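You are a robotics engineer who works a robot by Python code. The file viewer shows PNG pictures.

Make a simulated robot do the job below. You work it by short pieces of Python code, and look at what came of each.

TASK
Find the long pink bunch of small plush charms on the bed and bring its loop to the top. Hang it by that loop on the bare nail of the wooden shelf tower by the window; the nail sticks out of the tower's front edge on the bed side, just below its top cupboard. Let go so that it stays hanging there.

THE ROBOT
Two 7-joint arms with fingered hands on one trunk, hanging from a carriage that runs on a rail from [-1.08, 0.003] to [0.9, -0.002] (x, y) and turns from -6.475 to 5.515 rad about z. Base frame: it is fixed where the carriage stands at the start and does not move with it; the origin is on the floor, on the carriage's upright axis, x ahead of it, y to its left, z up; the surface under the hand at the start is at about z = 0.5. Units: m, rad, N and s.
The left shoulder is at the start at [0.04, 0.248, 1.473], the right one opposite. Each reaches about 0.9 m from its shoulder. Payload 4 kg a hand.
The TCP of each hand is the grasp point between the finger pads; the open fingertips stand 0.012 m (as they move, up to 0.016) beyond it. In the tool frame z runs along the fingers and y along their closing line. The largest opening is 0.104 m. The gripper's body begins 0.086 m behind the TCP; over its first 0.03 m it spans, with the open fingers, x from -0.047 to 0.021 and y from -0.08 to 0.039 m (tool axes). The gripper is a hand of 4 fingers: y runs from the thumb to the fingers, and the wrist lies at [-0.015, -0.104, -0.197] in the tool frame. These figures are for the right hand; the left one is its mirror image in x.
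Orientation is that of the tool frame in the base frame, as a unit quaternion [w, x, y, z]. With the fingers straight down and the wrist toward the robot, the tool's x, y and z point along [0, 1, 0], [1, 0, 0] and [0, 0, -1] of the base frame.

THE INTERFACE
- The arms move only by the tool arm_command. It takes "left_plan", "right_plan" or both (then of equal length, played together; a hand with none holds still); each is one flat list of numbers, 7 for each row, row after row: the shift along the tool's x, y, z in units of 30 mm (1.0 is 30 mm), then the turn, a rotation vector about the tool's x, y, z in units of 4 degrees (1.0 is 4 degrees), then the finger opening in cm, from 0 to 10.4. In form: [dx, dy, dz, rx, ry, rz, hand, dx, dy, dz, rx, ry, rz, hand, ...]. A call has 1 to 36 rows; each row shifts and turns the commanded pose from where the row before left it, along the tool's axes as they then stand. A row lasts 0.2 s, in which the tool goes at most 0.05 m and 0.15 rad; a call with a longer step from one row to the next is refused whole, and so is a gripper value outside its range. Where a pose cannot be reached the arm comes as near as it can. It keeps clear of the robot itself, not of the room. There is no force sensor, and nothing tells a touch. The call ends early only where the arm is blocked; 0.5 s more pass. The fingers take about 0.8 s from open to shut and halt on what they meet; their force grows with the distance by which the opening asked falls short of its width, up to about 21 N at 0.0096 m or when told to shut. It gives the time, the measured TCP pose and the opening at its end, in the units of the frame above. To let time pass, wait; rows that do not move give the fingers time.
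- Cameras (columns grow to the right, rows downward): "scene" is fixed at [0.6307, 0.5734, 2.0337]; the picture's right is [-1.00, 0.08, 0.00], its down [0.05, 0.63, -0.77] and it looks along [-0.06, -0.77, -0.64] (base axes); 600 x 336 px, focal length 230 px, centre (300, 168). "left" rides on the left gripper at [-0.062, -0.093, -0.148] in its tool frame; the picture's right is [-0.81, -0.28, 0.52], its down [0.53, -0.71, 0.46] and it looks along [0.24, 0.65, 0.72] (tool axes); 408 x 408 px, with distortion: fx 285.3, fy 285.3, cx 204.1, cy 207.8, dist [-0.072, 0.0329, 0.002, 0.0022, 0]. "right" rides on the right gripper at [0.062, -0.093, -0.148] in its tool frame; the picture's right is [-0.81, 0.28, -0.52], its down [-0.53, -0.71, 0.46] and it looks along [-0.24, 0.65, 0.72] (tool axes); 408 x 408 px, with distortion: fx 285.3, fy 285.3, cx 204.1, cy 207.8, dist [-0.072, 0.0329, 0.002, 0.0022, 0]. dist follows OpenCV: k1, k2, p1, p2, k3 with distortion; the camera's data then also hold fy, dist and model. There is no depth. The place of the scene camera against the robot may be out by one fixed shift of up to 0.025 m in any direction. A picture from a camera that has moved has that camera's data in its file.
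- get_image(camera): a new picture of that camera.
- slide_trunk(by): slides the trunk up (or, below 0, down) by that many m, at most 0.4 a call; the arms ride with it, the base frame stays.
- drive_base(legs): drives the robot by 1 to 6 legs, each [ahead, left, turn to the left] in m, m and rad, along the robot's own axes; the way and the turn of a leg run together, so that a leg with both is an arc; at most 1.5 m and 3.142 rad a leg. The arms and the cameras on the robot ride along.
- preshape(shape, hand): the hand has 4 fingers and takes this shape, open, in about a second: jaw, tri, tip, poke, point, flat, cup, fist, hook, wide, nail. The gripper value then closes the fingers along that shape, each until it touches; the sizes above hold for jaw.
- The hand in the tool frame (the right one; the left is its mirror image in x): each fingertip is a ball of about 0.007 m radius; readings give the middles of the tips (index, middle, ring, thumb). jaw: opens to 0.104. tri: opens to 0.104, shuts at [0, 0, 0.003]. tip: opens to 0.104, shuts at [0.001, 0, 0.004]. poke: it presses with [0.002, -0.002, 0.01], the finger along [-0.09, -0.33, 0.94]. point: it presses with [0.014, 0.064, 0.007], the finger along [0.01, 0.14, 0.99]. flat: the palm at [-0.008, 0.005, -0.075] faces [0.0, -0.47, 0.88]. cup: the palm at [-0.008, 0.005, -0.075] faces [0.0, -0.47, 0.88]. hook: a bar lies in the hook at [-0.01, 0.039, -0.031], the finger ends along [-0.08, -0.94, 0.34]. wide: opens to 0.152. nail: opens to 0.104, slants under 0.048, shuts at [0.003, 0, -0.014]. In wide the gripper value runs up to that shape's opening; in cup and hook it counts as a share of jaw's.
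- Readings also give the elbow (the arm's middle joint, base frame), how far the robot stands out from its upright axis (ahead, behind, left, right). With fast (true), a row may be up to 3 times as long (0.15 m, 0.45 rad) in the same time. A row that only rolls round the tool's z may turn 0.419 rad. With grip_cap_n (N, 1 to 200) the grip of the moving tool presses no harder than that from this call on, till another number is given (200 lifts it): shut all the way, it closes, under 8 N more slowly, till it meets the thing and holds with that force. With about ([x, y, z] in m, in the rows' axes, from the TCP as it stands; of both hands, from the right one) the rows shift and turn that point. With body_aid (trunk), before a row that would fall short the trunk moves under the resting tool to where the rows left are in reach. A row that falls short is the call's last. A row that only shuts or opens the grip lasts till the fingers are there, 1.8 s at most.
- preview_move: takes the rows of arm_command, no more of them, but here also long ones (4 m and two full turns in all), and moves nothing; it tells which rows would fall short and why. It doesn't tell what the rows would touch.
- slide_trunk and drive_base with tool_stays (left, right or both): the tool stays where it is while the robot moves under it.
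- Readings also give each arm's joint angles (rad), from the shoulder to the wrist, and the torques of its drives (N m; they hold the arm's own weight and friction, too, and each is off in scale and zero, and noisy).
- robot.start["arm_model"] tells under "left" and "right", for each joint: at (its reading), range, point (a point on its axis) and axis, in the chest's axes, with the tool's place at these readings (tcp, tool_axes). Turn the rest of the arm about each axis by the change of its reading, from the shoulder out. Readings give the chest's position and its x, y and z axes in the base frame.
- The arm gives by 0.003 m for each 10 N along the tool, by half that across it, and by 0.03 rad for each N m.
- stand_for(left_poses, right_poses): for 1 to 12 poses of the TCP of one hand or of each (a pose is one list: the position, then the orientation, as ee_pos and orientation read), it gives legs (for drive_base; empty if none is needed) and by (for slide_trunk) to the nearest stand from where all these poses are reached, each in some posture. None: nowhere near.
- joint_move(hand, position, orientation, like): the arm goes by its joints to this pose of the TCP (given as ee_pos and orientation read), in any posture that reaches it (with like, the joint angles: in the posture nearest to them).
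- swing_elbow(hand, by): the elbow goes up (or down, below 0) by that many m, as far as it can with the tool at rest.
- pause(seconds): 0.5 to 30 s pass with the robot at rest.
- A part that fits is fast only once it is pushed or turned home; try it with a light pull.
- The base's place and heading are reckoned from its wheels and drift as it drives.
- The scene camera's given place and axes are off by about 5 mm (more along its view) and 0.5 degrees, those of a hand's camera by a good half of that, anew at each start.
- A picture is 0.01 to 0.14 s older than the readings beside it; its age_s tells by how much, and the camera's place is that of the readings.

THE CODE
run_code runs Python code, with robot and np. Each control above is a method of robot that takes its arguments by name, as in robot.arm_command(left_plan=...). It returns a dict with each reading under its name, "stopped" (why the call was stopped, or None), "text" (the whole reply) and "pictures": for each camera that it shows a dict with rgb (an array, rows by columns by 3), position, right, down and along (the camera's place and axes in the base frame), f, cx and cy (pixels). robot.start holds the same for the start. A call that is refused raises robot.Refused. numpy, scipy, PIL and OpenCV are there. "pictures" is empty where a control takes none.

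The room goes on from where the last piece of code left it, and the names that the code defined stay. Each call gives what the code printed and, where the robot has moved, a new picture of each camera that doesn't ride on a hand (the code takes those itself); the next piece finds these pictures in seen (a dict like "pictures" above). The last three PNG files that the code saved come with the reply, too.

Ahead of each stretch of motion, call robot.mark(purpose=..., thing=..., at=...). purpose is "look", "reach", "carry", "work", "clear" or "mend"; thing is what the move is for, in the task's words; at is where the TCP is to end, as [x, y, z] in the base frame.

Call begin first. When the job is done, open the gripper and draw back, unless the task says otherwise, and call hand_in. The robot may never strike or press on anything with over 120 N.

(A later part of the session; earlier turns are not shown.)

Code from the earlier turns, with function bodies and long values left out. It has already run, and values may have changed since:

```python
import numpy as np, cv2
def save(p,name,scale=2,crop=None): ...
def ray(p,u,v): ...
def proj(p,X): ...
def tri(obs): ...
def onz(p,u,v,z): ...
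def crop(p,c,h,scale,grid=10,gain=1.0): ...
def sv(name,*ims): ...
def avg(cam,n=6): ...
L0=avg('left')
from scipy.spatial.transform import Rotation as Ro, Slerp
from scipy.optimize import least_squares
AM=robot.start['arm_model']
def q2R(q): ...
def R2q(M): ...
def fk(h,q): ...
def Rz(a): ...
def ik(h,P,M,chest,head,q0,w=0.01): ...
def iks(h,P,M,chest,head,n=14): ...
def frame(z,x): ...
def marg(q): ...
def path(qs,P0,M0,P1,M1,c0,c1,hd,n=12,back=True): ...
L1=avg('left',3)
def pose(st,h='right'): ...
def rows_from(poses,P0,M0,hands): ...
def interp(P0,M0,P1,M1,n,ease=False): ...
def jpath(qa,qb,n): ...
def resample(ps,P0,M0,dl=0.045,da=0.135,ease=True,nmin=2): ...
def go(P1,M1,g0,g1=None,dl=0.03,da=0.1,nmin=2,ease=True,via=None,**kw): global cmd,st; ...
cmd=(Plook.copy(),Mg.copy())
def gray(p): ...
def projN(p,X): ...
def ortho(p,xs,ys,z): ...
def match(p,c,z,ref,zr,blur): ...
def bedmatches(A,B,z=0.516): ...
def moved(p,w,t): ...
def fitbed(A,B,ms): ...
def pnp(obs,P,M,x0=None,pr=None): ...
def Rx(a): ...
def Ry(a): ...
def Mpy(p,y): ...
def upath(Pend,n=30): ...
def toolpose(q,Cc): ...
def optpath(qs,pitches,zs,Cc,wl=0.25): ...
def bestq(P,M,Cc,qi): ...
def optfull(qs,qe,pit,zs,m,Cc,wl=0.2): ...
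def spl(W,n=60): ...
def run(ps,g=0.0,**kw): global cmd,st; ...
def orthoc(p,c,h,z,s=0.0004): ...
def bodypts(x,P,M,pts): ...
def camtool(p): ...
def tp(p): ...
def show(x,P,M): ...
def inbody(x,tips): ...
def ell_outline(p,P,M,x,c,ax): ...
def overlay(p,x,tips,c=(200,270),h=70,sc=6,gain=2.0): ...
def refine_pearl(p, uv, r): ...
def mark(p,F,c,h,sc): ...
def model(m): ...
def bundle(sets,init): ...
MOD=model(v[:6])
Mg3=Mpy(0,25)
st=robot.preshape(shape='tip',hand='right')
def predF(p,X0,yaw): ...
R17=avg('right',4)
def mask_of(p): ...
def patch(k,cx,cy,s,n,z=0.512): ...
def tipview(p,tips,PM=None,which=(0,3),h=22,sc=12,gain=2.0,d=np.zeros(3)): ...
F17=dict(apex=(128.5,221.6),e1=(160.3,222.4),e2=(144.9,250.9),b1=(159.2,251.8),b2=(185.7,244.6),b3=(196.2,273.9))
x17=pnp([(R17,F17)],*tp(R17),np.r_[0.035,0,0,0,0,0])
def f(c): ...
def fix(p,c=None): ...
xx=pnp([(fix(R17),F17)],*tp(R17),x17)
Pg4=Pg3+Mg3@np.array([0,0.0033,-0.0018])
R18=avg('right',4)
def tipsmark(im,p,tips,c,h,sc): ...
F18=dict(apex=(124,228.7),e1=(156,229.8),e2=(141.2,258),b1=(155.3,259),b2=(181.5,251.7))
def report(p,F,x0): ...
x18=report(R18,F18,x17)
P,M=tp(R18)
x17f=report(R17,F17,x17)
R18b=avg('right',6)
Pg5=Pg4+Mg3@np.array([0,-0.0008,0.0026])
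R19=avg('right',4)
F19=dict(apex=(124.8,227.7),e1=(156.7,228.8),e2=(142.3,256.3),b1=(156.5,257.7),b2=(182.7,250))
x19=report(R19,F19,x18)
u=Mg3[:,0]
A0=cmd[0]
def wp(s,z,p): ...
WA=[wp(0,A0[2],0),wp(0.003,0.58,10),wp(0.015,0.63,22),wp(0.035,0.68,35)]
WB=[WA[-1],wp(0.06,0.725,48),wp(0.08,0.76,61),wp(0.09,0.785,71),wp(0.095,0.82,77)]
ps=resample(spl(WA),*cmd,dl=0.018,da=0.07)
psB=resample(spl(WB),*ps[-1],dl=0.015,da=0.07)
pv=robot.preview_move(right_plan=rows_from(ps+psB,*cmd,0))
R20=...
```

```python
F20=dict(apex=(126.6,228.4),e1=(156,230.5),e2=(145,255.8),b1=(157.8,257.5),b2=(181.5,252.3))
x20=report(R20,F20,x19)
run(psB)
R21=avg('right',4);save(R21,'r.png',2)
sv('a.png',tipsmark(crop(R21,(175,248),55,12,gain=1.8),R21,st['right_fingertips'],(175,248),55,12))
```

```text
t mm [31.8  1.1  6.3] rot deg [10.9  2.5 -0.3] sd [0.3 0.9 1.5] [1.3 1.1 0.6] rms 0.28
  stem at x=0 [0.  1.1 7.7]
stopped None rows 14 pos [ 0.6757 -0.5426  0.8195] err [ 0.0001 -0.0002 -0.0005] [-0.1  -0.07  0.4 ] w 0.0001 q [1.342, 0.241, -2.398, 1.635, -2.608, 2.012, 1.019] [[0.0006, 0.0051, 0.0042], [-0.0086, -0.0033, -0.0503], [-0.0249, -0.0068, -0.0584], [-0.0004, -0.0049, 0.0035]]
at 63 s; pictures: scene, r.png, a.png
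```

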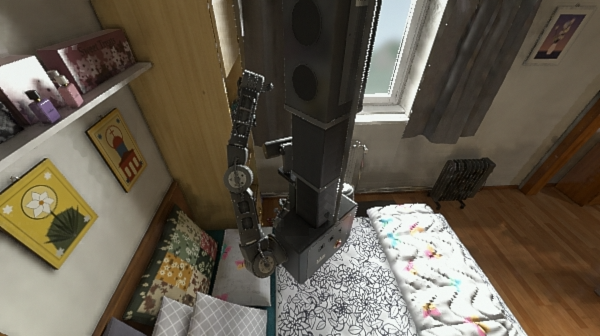

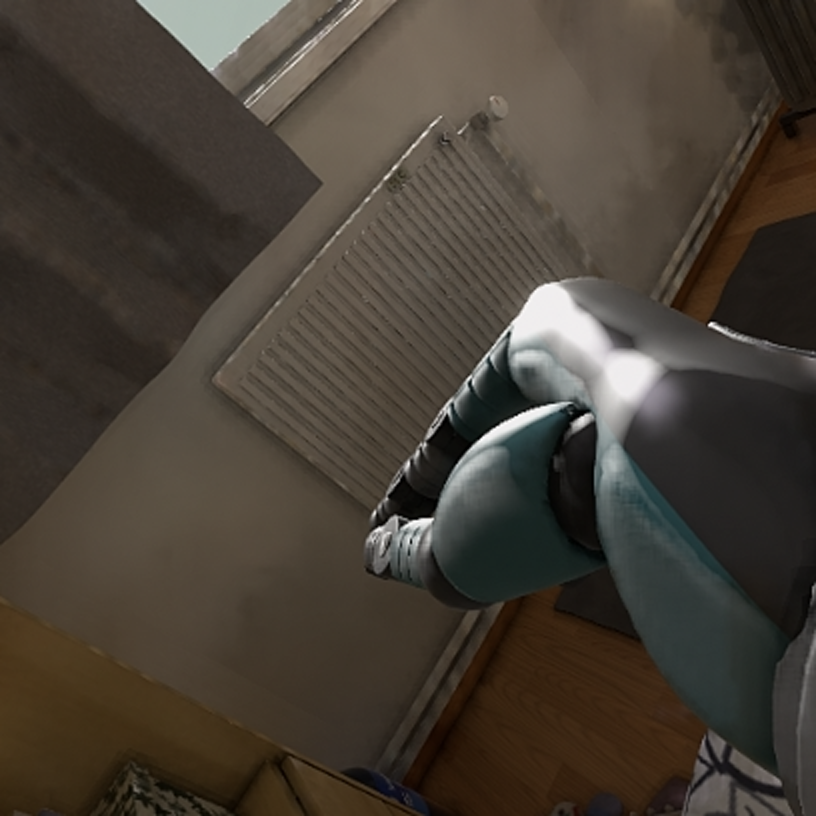

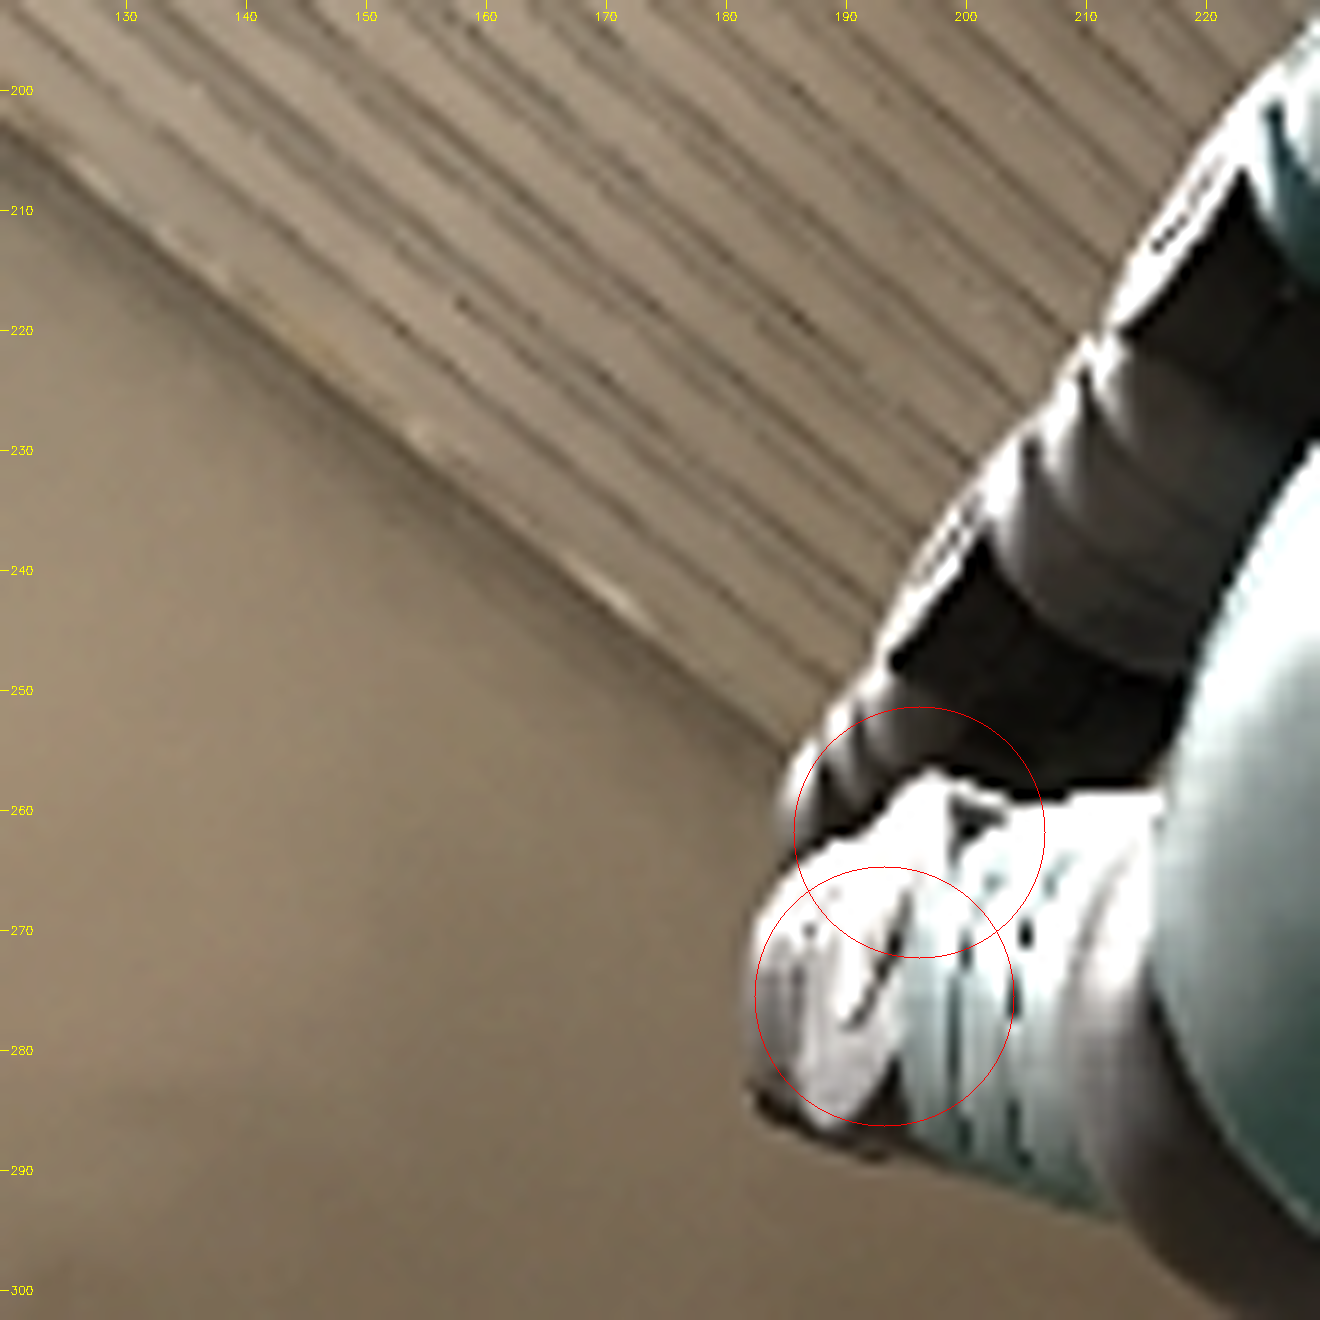

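```python
L21=avg('left',4);S21=avg('scene',4)
save(L21,'l.png',3);sv('a.png',crop(R21,(310,385),45,12,gain=2.2));sv('s.png',crop(S21,(290,240),75,8,gain=1.6))
print(onz(R21,300,402,0.02),onz(R21,300,402,0.53))
```

```text
[ 0.7506 -0.9569  0.02  ] [ 0.7234 -0.6308  0.53  ]
at 63 s; pictures: l.png, a.png, s.png
```

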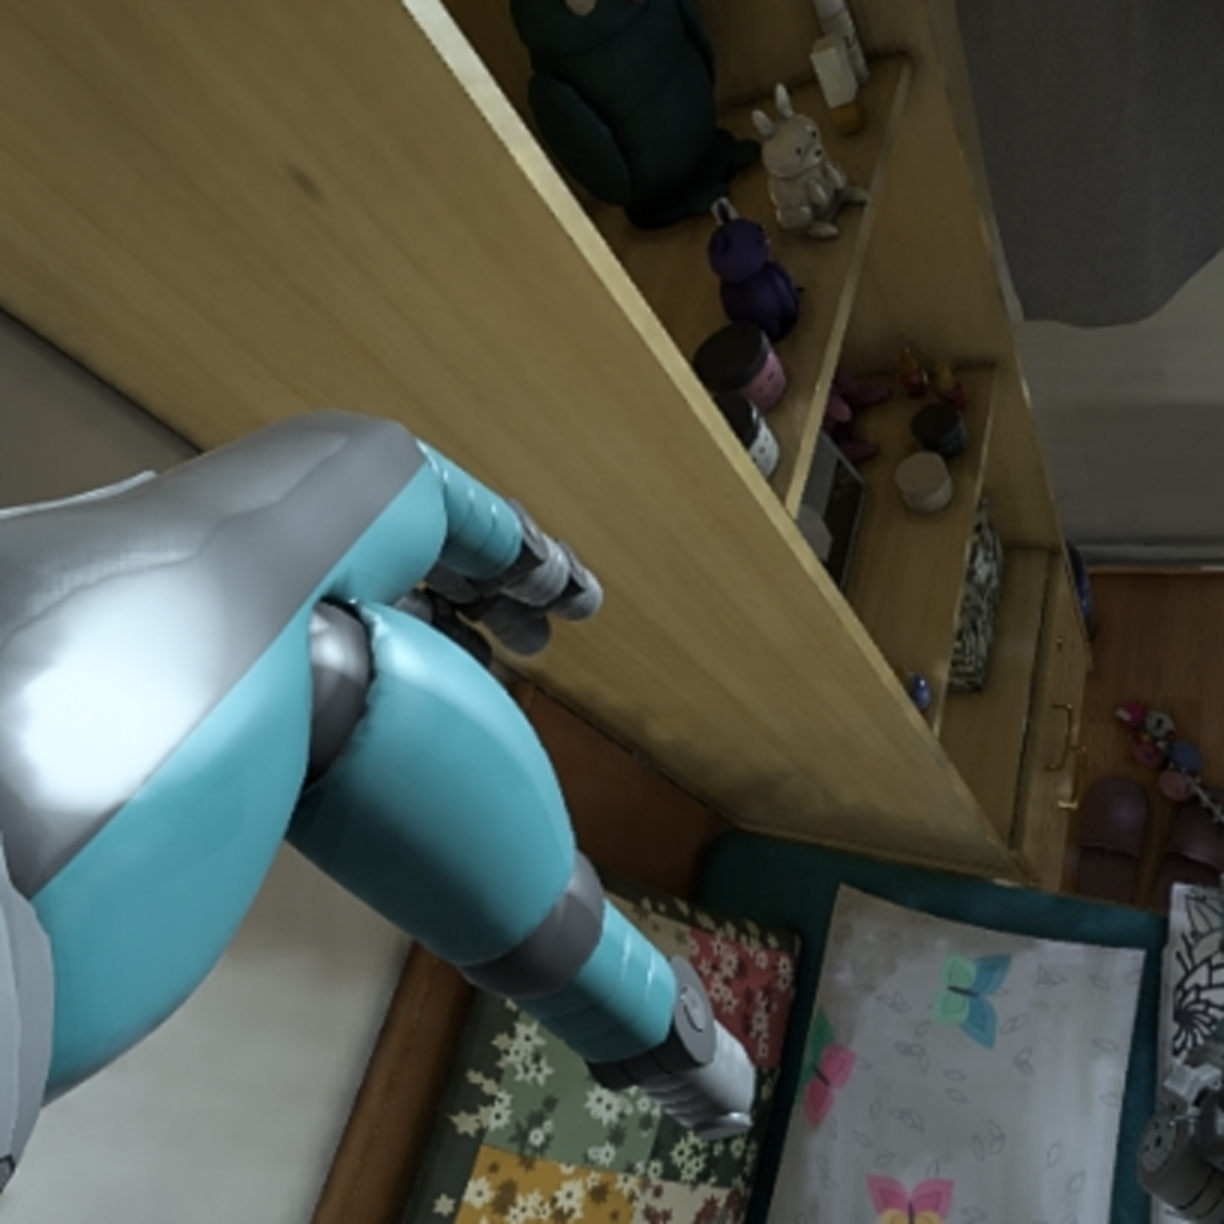

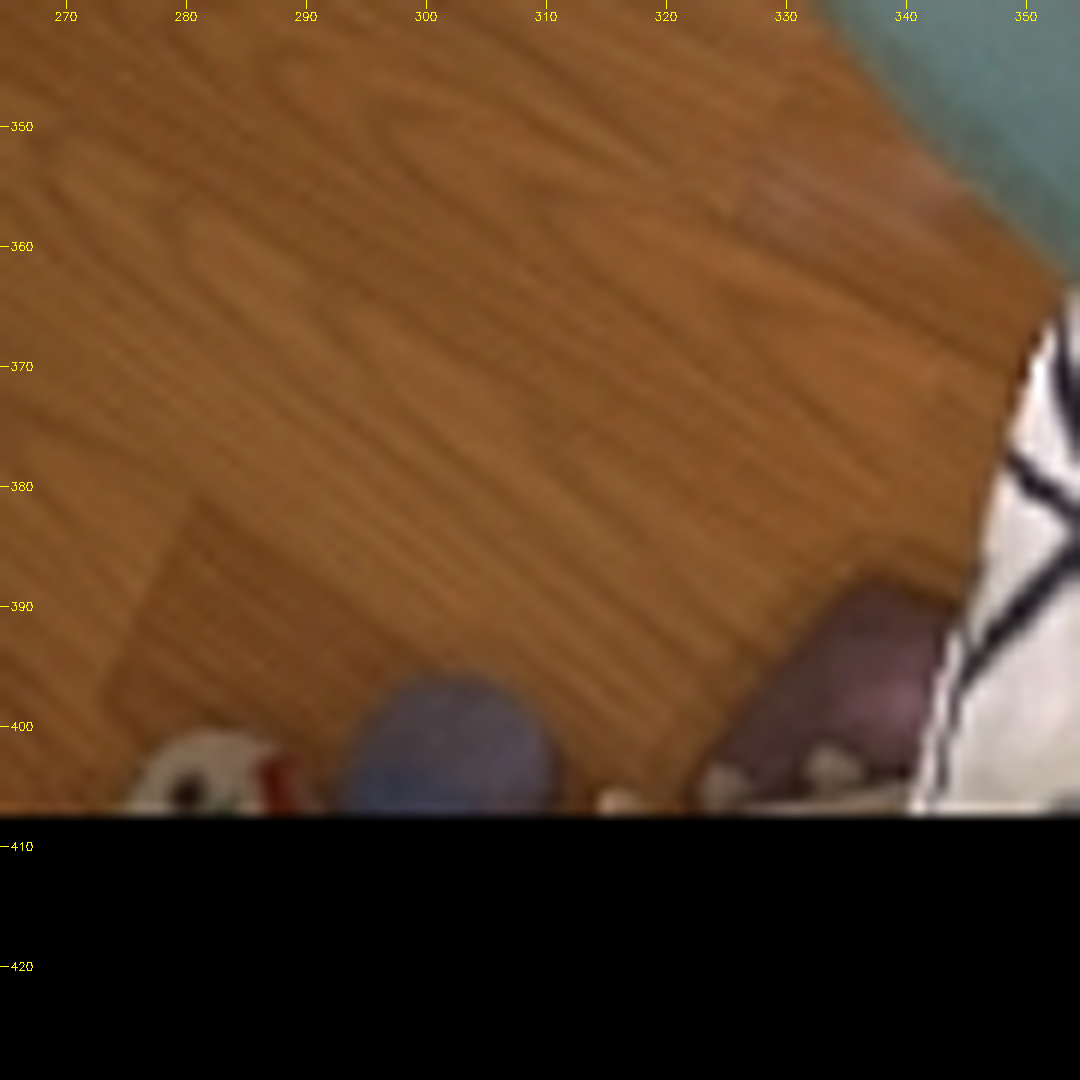

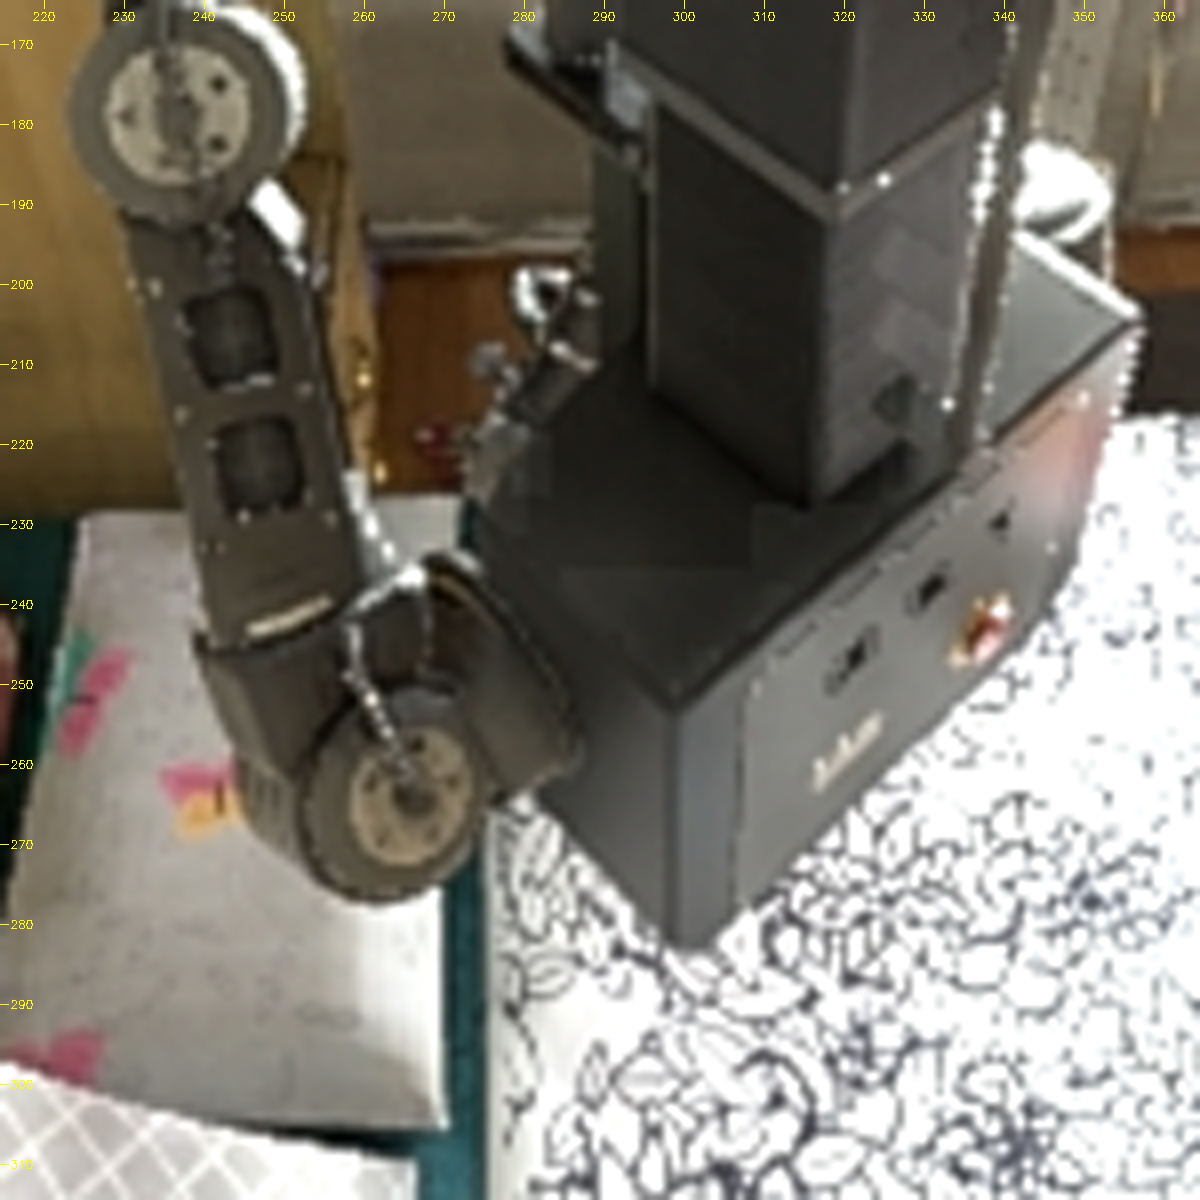

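```python
sv('a.png',crop(L21,(385,265),45,12,gain=2.6),crop(L1,(385,275),45,12,gain=2.6))
print('blue',tri([(fix(R21),301.5,404),(L21,394.5,252.5)]))
print('white',tri([(fix(R21),282.5,408),(L21,385.7,241)]))
for nm,uv,z in (('mag',(377,238),0.02),('pink',(391.5,261),0.025),('stem',(407,272),0.05)): print(nm,onz(L21,*uv,z))
print('bed edge',onz(L21,391,295,0.51),onz(fix(R21),353,365,0.51),onz(fix(R21),341,407,0.51))
lo_,hi_=np.array(AM['right']['range']).T
rng=np.random.default_rng(0)
s=least_squares(lambda q:[2-np.linalg.norm(fk('right',q)[0]-[0.04,-0.2483,0])],np.array([0.5,0.5,0,0.3,0,0.3,0]),bounds=(lo_,hi_));print('max reach',2-s.fun)
for P in ([0.68,-0.82,0.06],[0.74,-0.92,0.03]):
    print(P,np.linalg.norm(np.array(P[1:])-[-0.251,0.877]),robot.stand_for(right_poses=[P+R2q(Mpy(0,-90))])['text'])
```

```text
blue (array([ 0.7419, -0.9016,  0.0981]), [0.0013, 0.0013])
white (array([ 0.7855, -0.9745,  0.058 ]), [0.0014, 0.0014])
mag [ 0.8313 -1.0023  0.02  ]
pink [ 0.7563 -0.8795  0.025 ]
stem [ 0.6876 -0.8246  0.05  ]
bed edge [ 0.7327 -0.5974  0.51  ] [ 0.6424 -0.5996  0.51  ] [ 0.6943 -0.5938  0.51  ]
max reach [0.9025]
[0.68, -0.82, 0.06] 0.9956153875869937 legs: None
by: None
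[0.74, -0.92, 0.03] 1.0793377599250384 legs: None
by: None
at 63 s; pictures: scene
```

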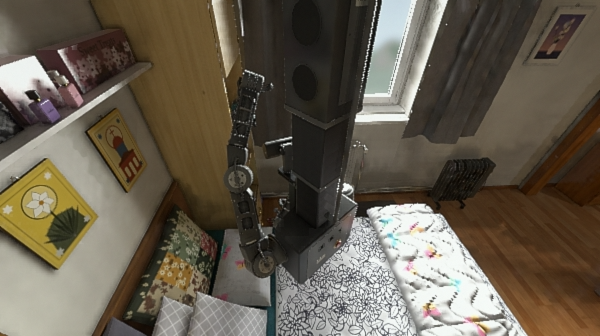

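```python
sv('a.png',crop(L21,(380,262),34,16,gain=2.8),crop(L1,(385,280),34,16,gain=2.8))
sv('b.png',crop(L0,(70,345),70,10,gain=1.8))
sv('c.png',crop(L0,(260,365),60,10,gain=1.5))
```

```text
at 63 s; pictures: b.png, c.png
```

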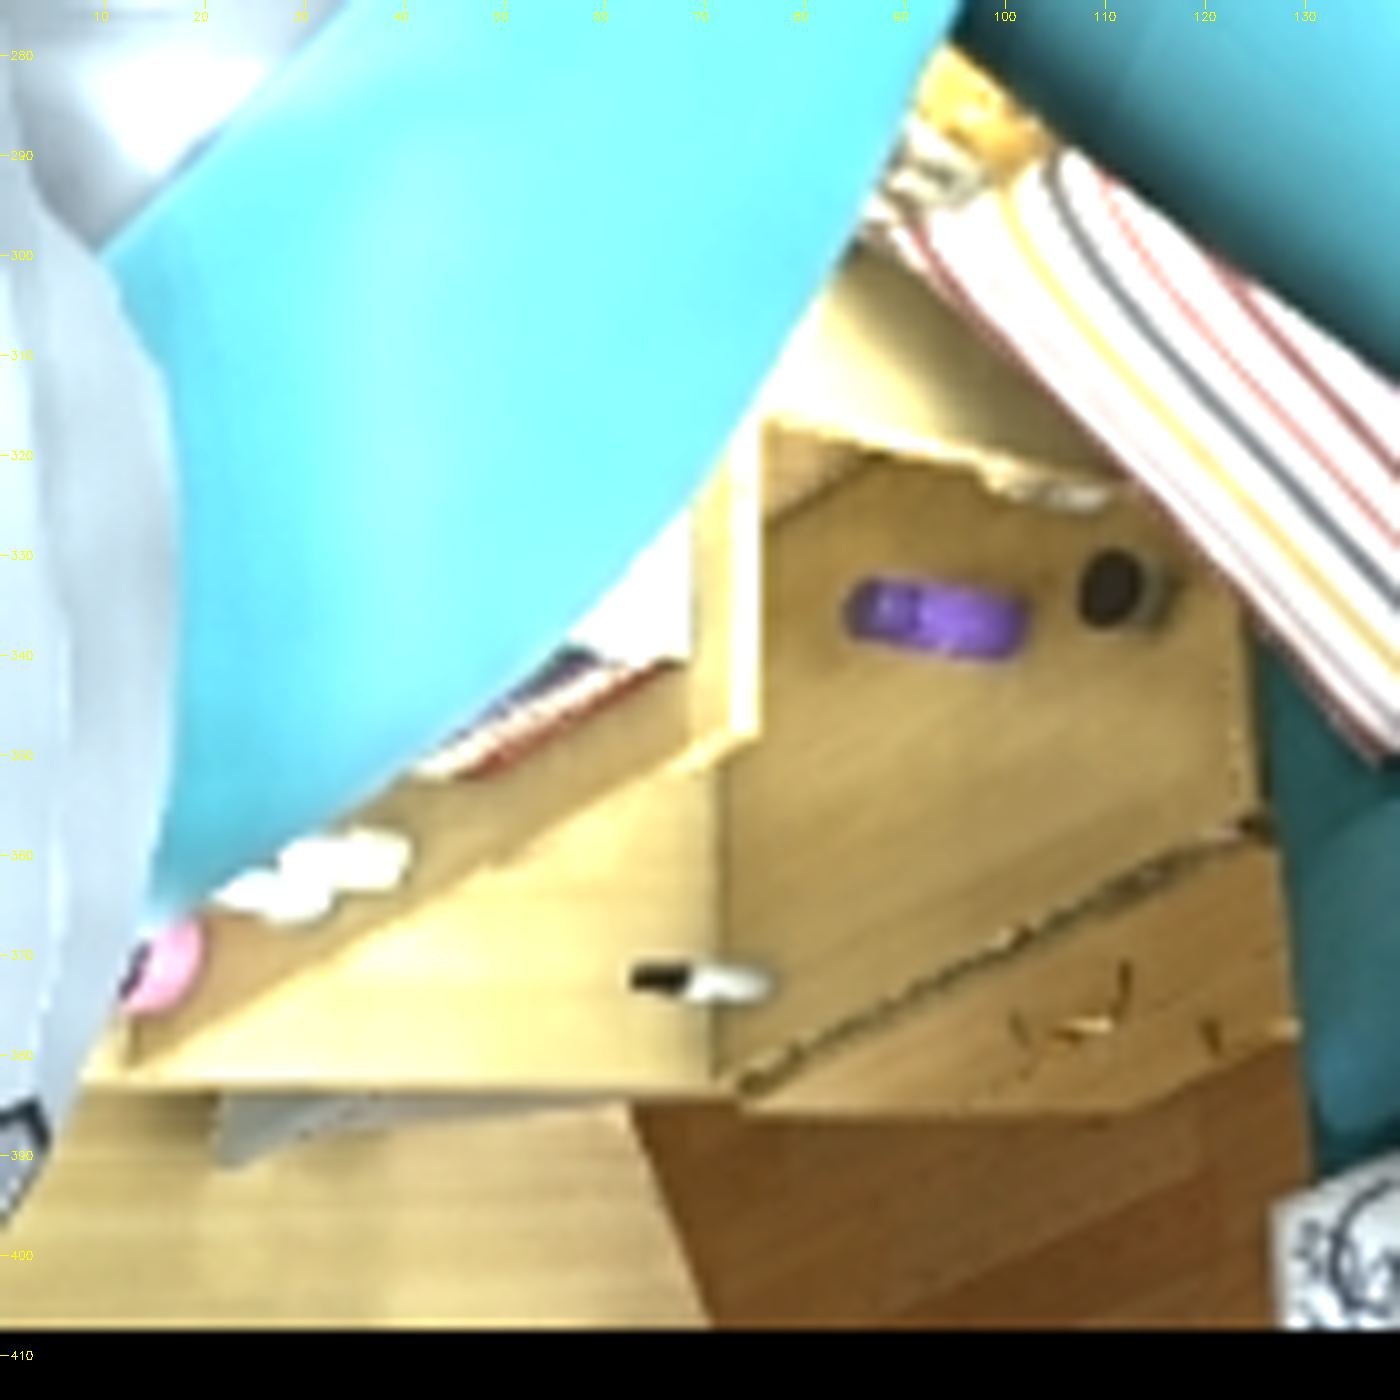

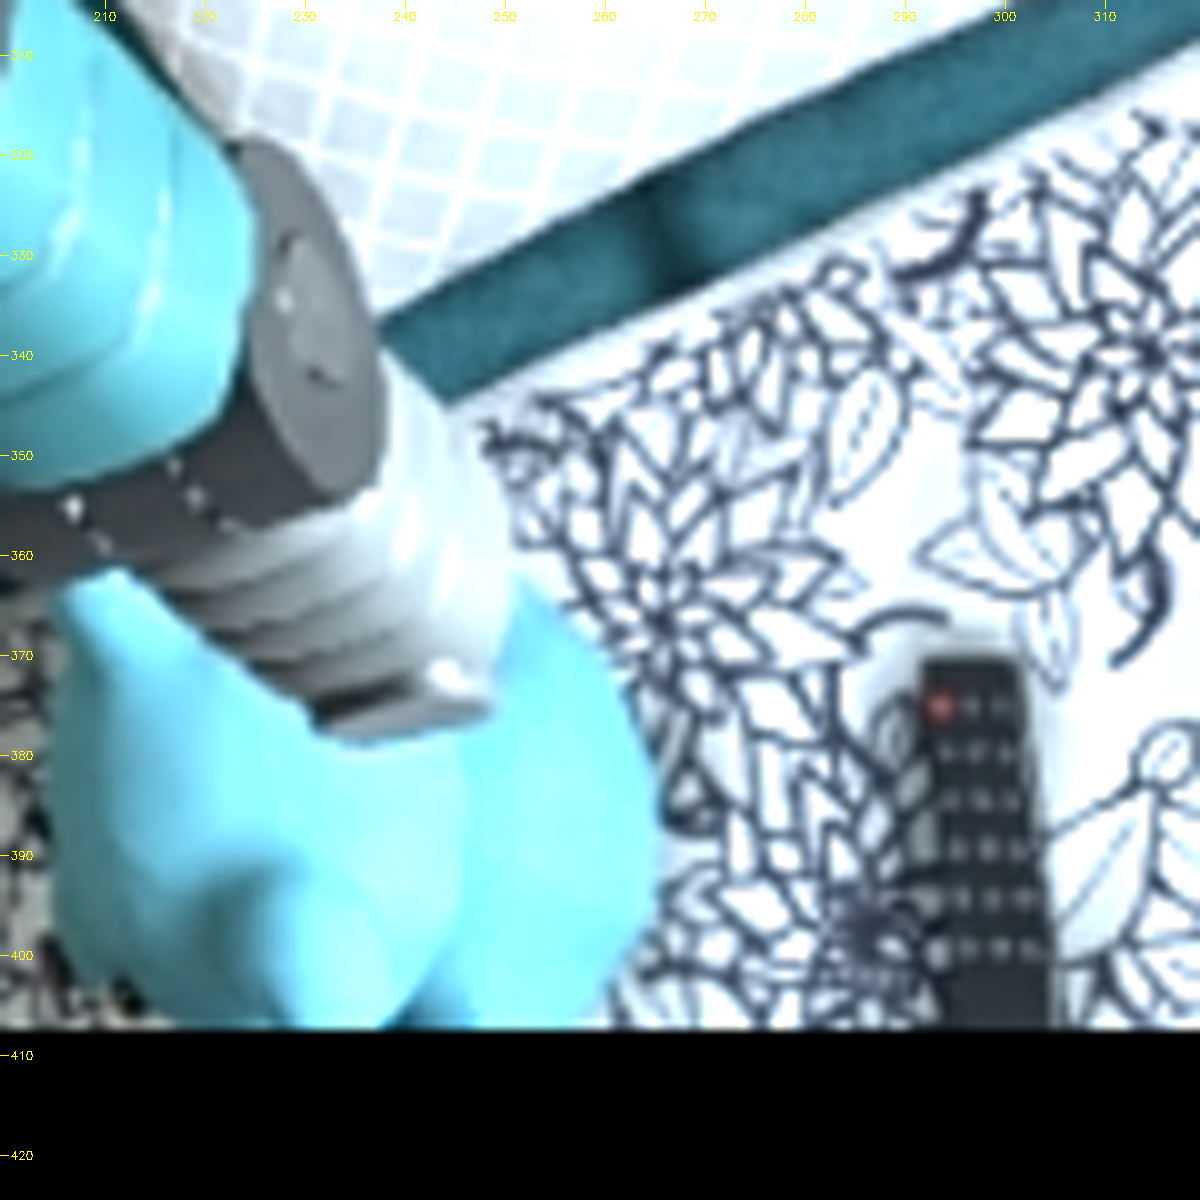

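```python
Pl2=np.array([0.60,-0.72,0.62])
ps=resample(spl([np.r_[cmd[0],77,25],[0.66,-0.63,0.74,38,52],np.r_[Pl2,0,85]]),*cmd,dl=0.04,da=0.13)
g=list(np.linspace(0,4,len(ps)))
pv=robot.preview_move(right_plan=rows_from(ps,*cmd,g));print(len(ps),pv['text'])
if 'every row' in pv['text']:
    robot.mark(purpose='mend',thing='pink bunch of plush charms, fallen beside the bed: see how it lies',at=Pl2.tolist())
    run(ps,g)
    R22=avg('right',6);save(R22,'r.png',3)
    sv('a.png',crop(R22,(70,255),70,9,gain=2.4))
```

```text
16 every row is in reach
right fingertips at the last pose, as now bent (base frame): [[0.602, -0.727, 0.616], [0.592, -0.718, 0.678], [0.576, -0.715, 0.685], [0.601, -0.717, 0.617]]
stopped None rows 16 pos [ 0.6011 -0.7218  0.6197] err [ 0.0011 -0.0018 -0.0003] [ 0.1  -0.23 -0.04] w 0.0413 q [1.169, 0.548, -2.201, 0.946, -2.375, 0.7, -1.15] [[0.0002, 0.0276, 0.0039], [-0.0099, -0.0042, -0.0473], [-0.0249, -0.0077, -0.0548], [0.0006, -0.028, 0.0022]]
at 66 s; pictures: scene, r.png, a.png
```

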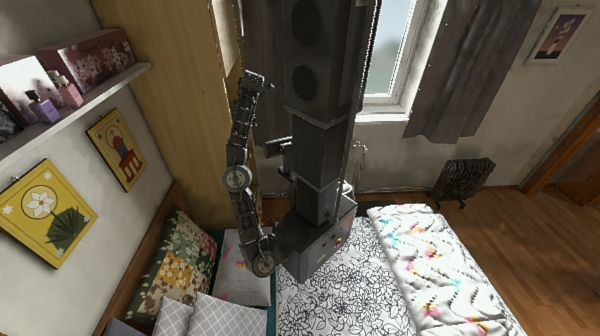

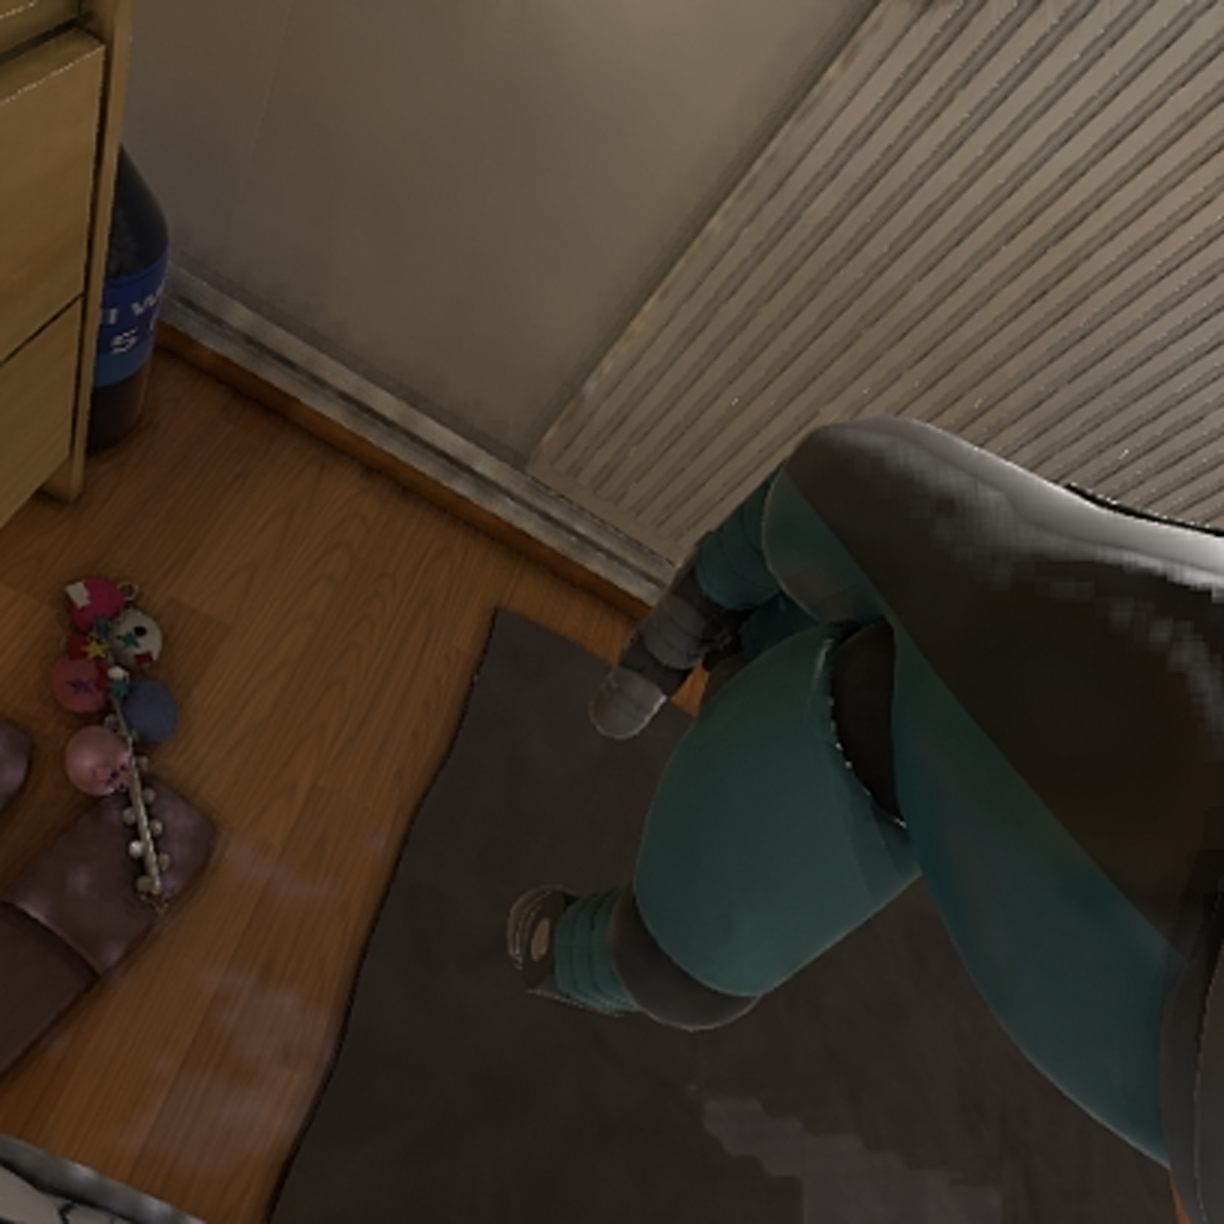

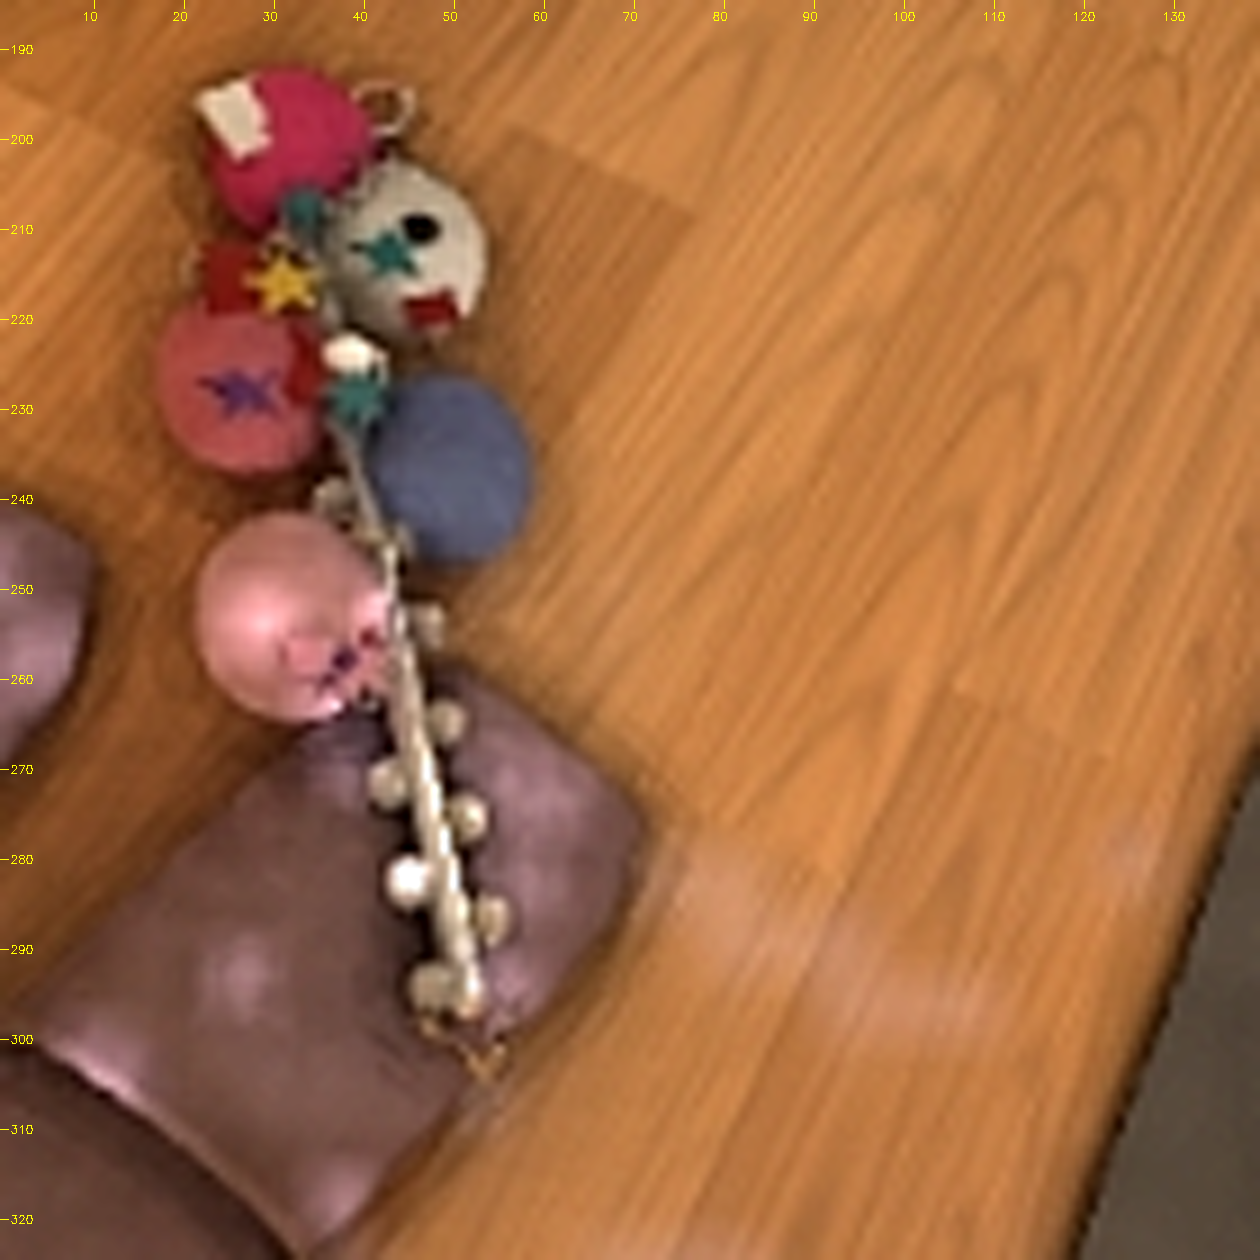

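```python
MOD.update(pink=np.array([-0.1125,-0.0228,0]),blue=np.array([-0.150,0.022,0]),red=np.array([-0.186,-0.0228,0]),white=np.array([-0.2225,0.021,0]),mag=np.array([-0.260,-0.002,0]))
F22=dict(apex=(53.5,304.3),b1=(47.5,294),b2=(54,286.3),b3=(45,282.3),b4=(51.3,275.2),b5=(43,271.8),b6=(49,264.5),pink=(32.3,253),blue=(49,236.8),red=(27,226.5),white=(45,212),mag=(31.7,201))
FL=dict(pink=(391.5,261),blue=(394.5,252.5),red=(382,249.5),white=(385.7,241),mag=(377,238))
def fitworld(obs,x0):
    def f(x):
        Q=Ro.from_rotvec(x[3:]).as_matrix();r=[]
        for p,F,sg in obs:
            ks=list(F);r+=list(((projN(p,np.array([x[:3]+Q@MOD[k] for k in ks]))-np.array([F[k] for k in ks]))/sg).ravel())
        return np.array(r)
    s=least_squares(f,x0);print('rms',np.std(s.fun),np.sqrt(np.diag(np.linalg.inv(s.jac.T@s.jac))));return s.x
x0=np.r_[0.67,-0.8,0.07,Ro.from_matrix(frame([0,0,1],[-0.6,0.78,0.1])).as_rotvec()]
for ob in ([(fix(R22),F22,0.5)],[(fix(R22),F22,0.5),(L21,FL,1.2)]):
    xw=fitworld(ob,x0);Q=Ro.from_rotvec(xw[3:]).as_matrix()
    for k in ('apex','stem','b5','pink','mag'): print(k,xw[:3]+Q@MOD[k])
    print(Q.round(2))
print('bed edge',onz(fix(R22),0,378,0.51),onz(fix(R22),68,407,0.51))
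# nearest the wrist can come to the loop past the bed edge
T=xw[:3]+Q@MOD['stem'];Sh=np.array([-0.251,0.877]);E=np.array([-0.60,0.51]);best=[]
for t1 in np.radians(np.arange(10,46,1.)):
    El=Sh+0.326*np.array([-np.cos(t1),-np.sin(t1)]);d=E-El
    t2=np.arctan2(-d[1],-d[0])-np.arcsin(0.04/np.linalg.norm(d));Wr=El+0.353*np.array([-np.cos(t2),-np.sin(t2)])
    best.append((np.linalg.norm(Wr-T[1:]),np.degrees(t1),Wr))
print(min(best,key=lambda b:b[0]))
```

```text
rms 0.7096705043556396 [0.0006 0.0036 0.0147 0.0462 0.0585 0.0073]
apex [ 0.6641 -0.7893  0.0657]
stem [ 0.675  -0.8034  0.0632]
b5 [ 0.7184 -0.8474  0.0539]
pink [ 0.7615 -0.8772  0.0473]
mag [ 0.8348 -1.0052  0.0267]
[[-0.61 -0.79  0.09]
 [ 0.78 -0.62 -0.11]
 [ 0.14  0.    0.99]]
rms 0.76688754330013 [0.0005 0.0033 0.0134 0.0415 0.0544 0.0071]
apex [ 0.6638 -0.7865  0.0777]
stem [ 0.6747 -0.8005  0.0747]
b5 [ 0.7178 -0.8445  0.064 ]
pink [ 0.7607 -0.8743  0.0561]
mag [ 0.8333 -1.0021  0.0319]
[[-0.6  -0.79  0.1 ]
 [ 0.78 -0.61 -0.13]
 [ 0.16  0.    0.99]]
bed edge [ 0.6741 -0.6398  0.51  ] [ 0.6237 -0.6348  0.51  ]
(np.float64(0.338465822327451), np.float64(35.0), array([-0.7263,  0.405 ]))
at 66 s; pictures: none, as the robot has not moved
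```

```python
Pr=np.array([0.56,-0.56,0.90])
ps=resample(spl([np.r_[cmd[0],0,85],np.r_[Pr,30,55]]),*cmd,dl=0.045,da=0.13)
pv=robot.preview_move(right_plan=rows_from(ps,*cmd,4));print(len(ps),pv['text'])
if 'every row' in pv['text']:
    robot.mark(purpose='mend',thing='something to hook the fallen bunch of charms with',at=Pr.tolist())
    run(ps,4.0)
    st=robot.slide_trunk(by=0.25)
    st=robot.drive_base(legs=[[0,0,2.0]])
    print(st['text'])
    L23=avg('left',4);R23=avg('right',4)
    save(L23,'l.png',3);save(R23,'r.png',3)
```

```text
10 every row is in reach
right fingertips at the last pose, as now bent (base frame): [[0.547, -0.585, 0.896], [0.537, -0.54, 0.936], [0.524, -0.527, 0.935], [0.577, -0.539, 0.898]]
stopped None rows 10 pos [ 0.5605 -0.5613  0.8993] err [ 0.0005 -0.0013 -0.0007] [-0.21 -0.08  0.12] w 0.0411 q [1.531, 1.241, -2.04, 2.351, -2.716, 1.545, -0.347] [[0.0002, 0.0276, 0.0039], [-0.0099, -0.0042, -0.0473], [-0.0249, -0.0077, -0.0548], [0.0006, -0.028, 0.0022]]
time: 77.6
left_ee_pos: [0.7469, 0.4005, 1.7967]
left_orientation: [0.0, 0.234, 0.972, 0.0]
left_width: 0.1036
left_shape: jaw
left_fingertips: [[-0.0057, 0.0581, 0.0024], [0.0107, 0.0591, 0.0038], [0.0282, 0.0599, 0.0006], [-0.0001, -0.0582, 0.0014]]
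left_joint angles: [2.468, -0.122, -1.108, 0.562, 1.337, -2.011, 0.693]
left_joint torques: [12.83, 5.39, 2.8, -1.26, -0.36, 0.45, 0.04]
left_elbow: [0.4672, 0.2834, 1.7182]
right_ee_pos: [1.0207, 0.2612, 1.1491]
right_orientation: [-0.165, 0.743, 0.618, 0.199]
right_width: 0.0411
right_shape: tip
right_fingertips: [[0.0002, 0.0276, 0.0039], [-0.0099, -0.0042, -0.0473], [-0.0249, -0.0077, -0.0548], [0.0006, -0.028, 0.0022]]
right_joint angles: [1.552, 1.236, -2.066, 2.349, -2.712, 1.541, -0.34]
right_joint torques: [9.92, 0.01, 6.52, 1.65, -0.75, 0.26, 0.01]
right_elbow: [1.0878, -0.0946, 1.444]
trunk travel left (down, up): [-0.584, 0.179]
robot x, y, heading: [0.5255, -0.0021, 1.105]
stands out: [0.535, 0.094, 0.311, 0.619]
chest position: [0.5254, -0.0014, 1.4626]
chest axes: [[0.4527, 0.8917, 0.0001], [-0.8917, 0.4527, 0.0001], [0.0001, -0.0001, 1.0]]
at 78 s; pictures: scene, l.png, r.png
```

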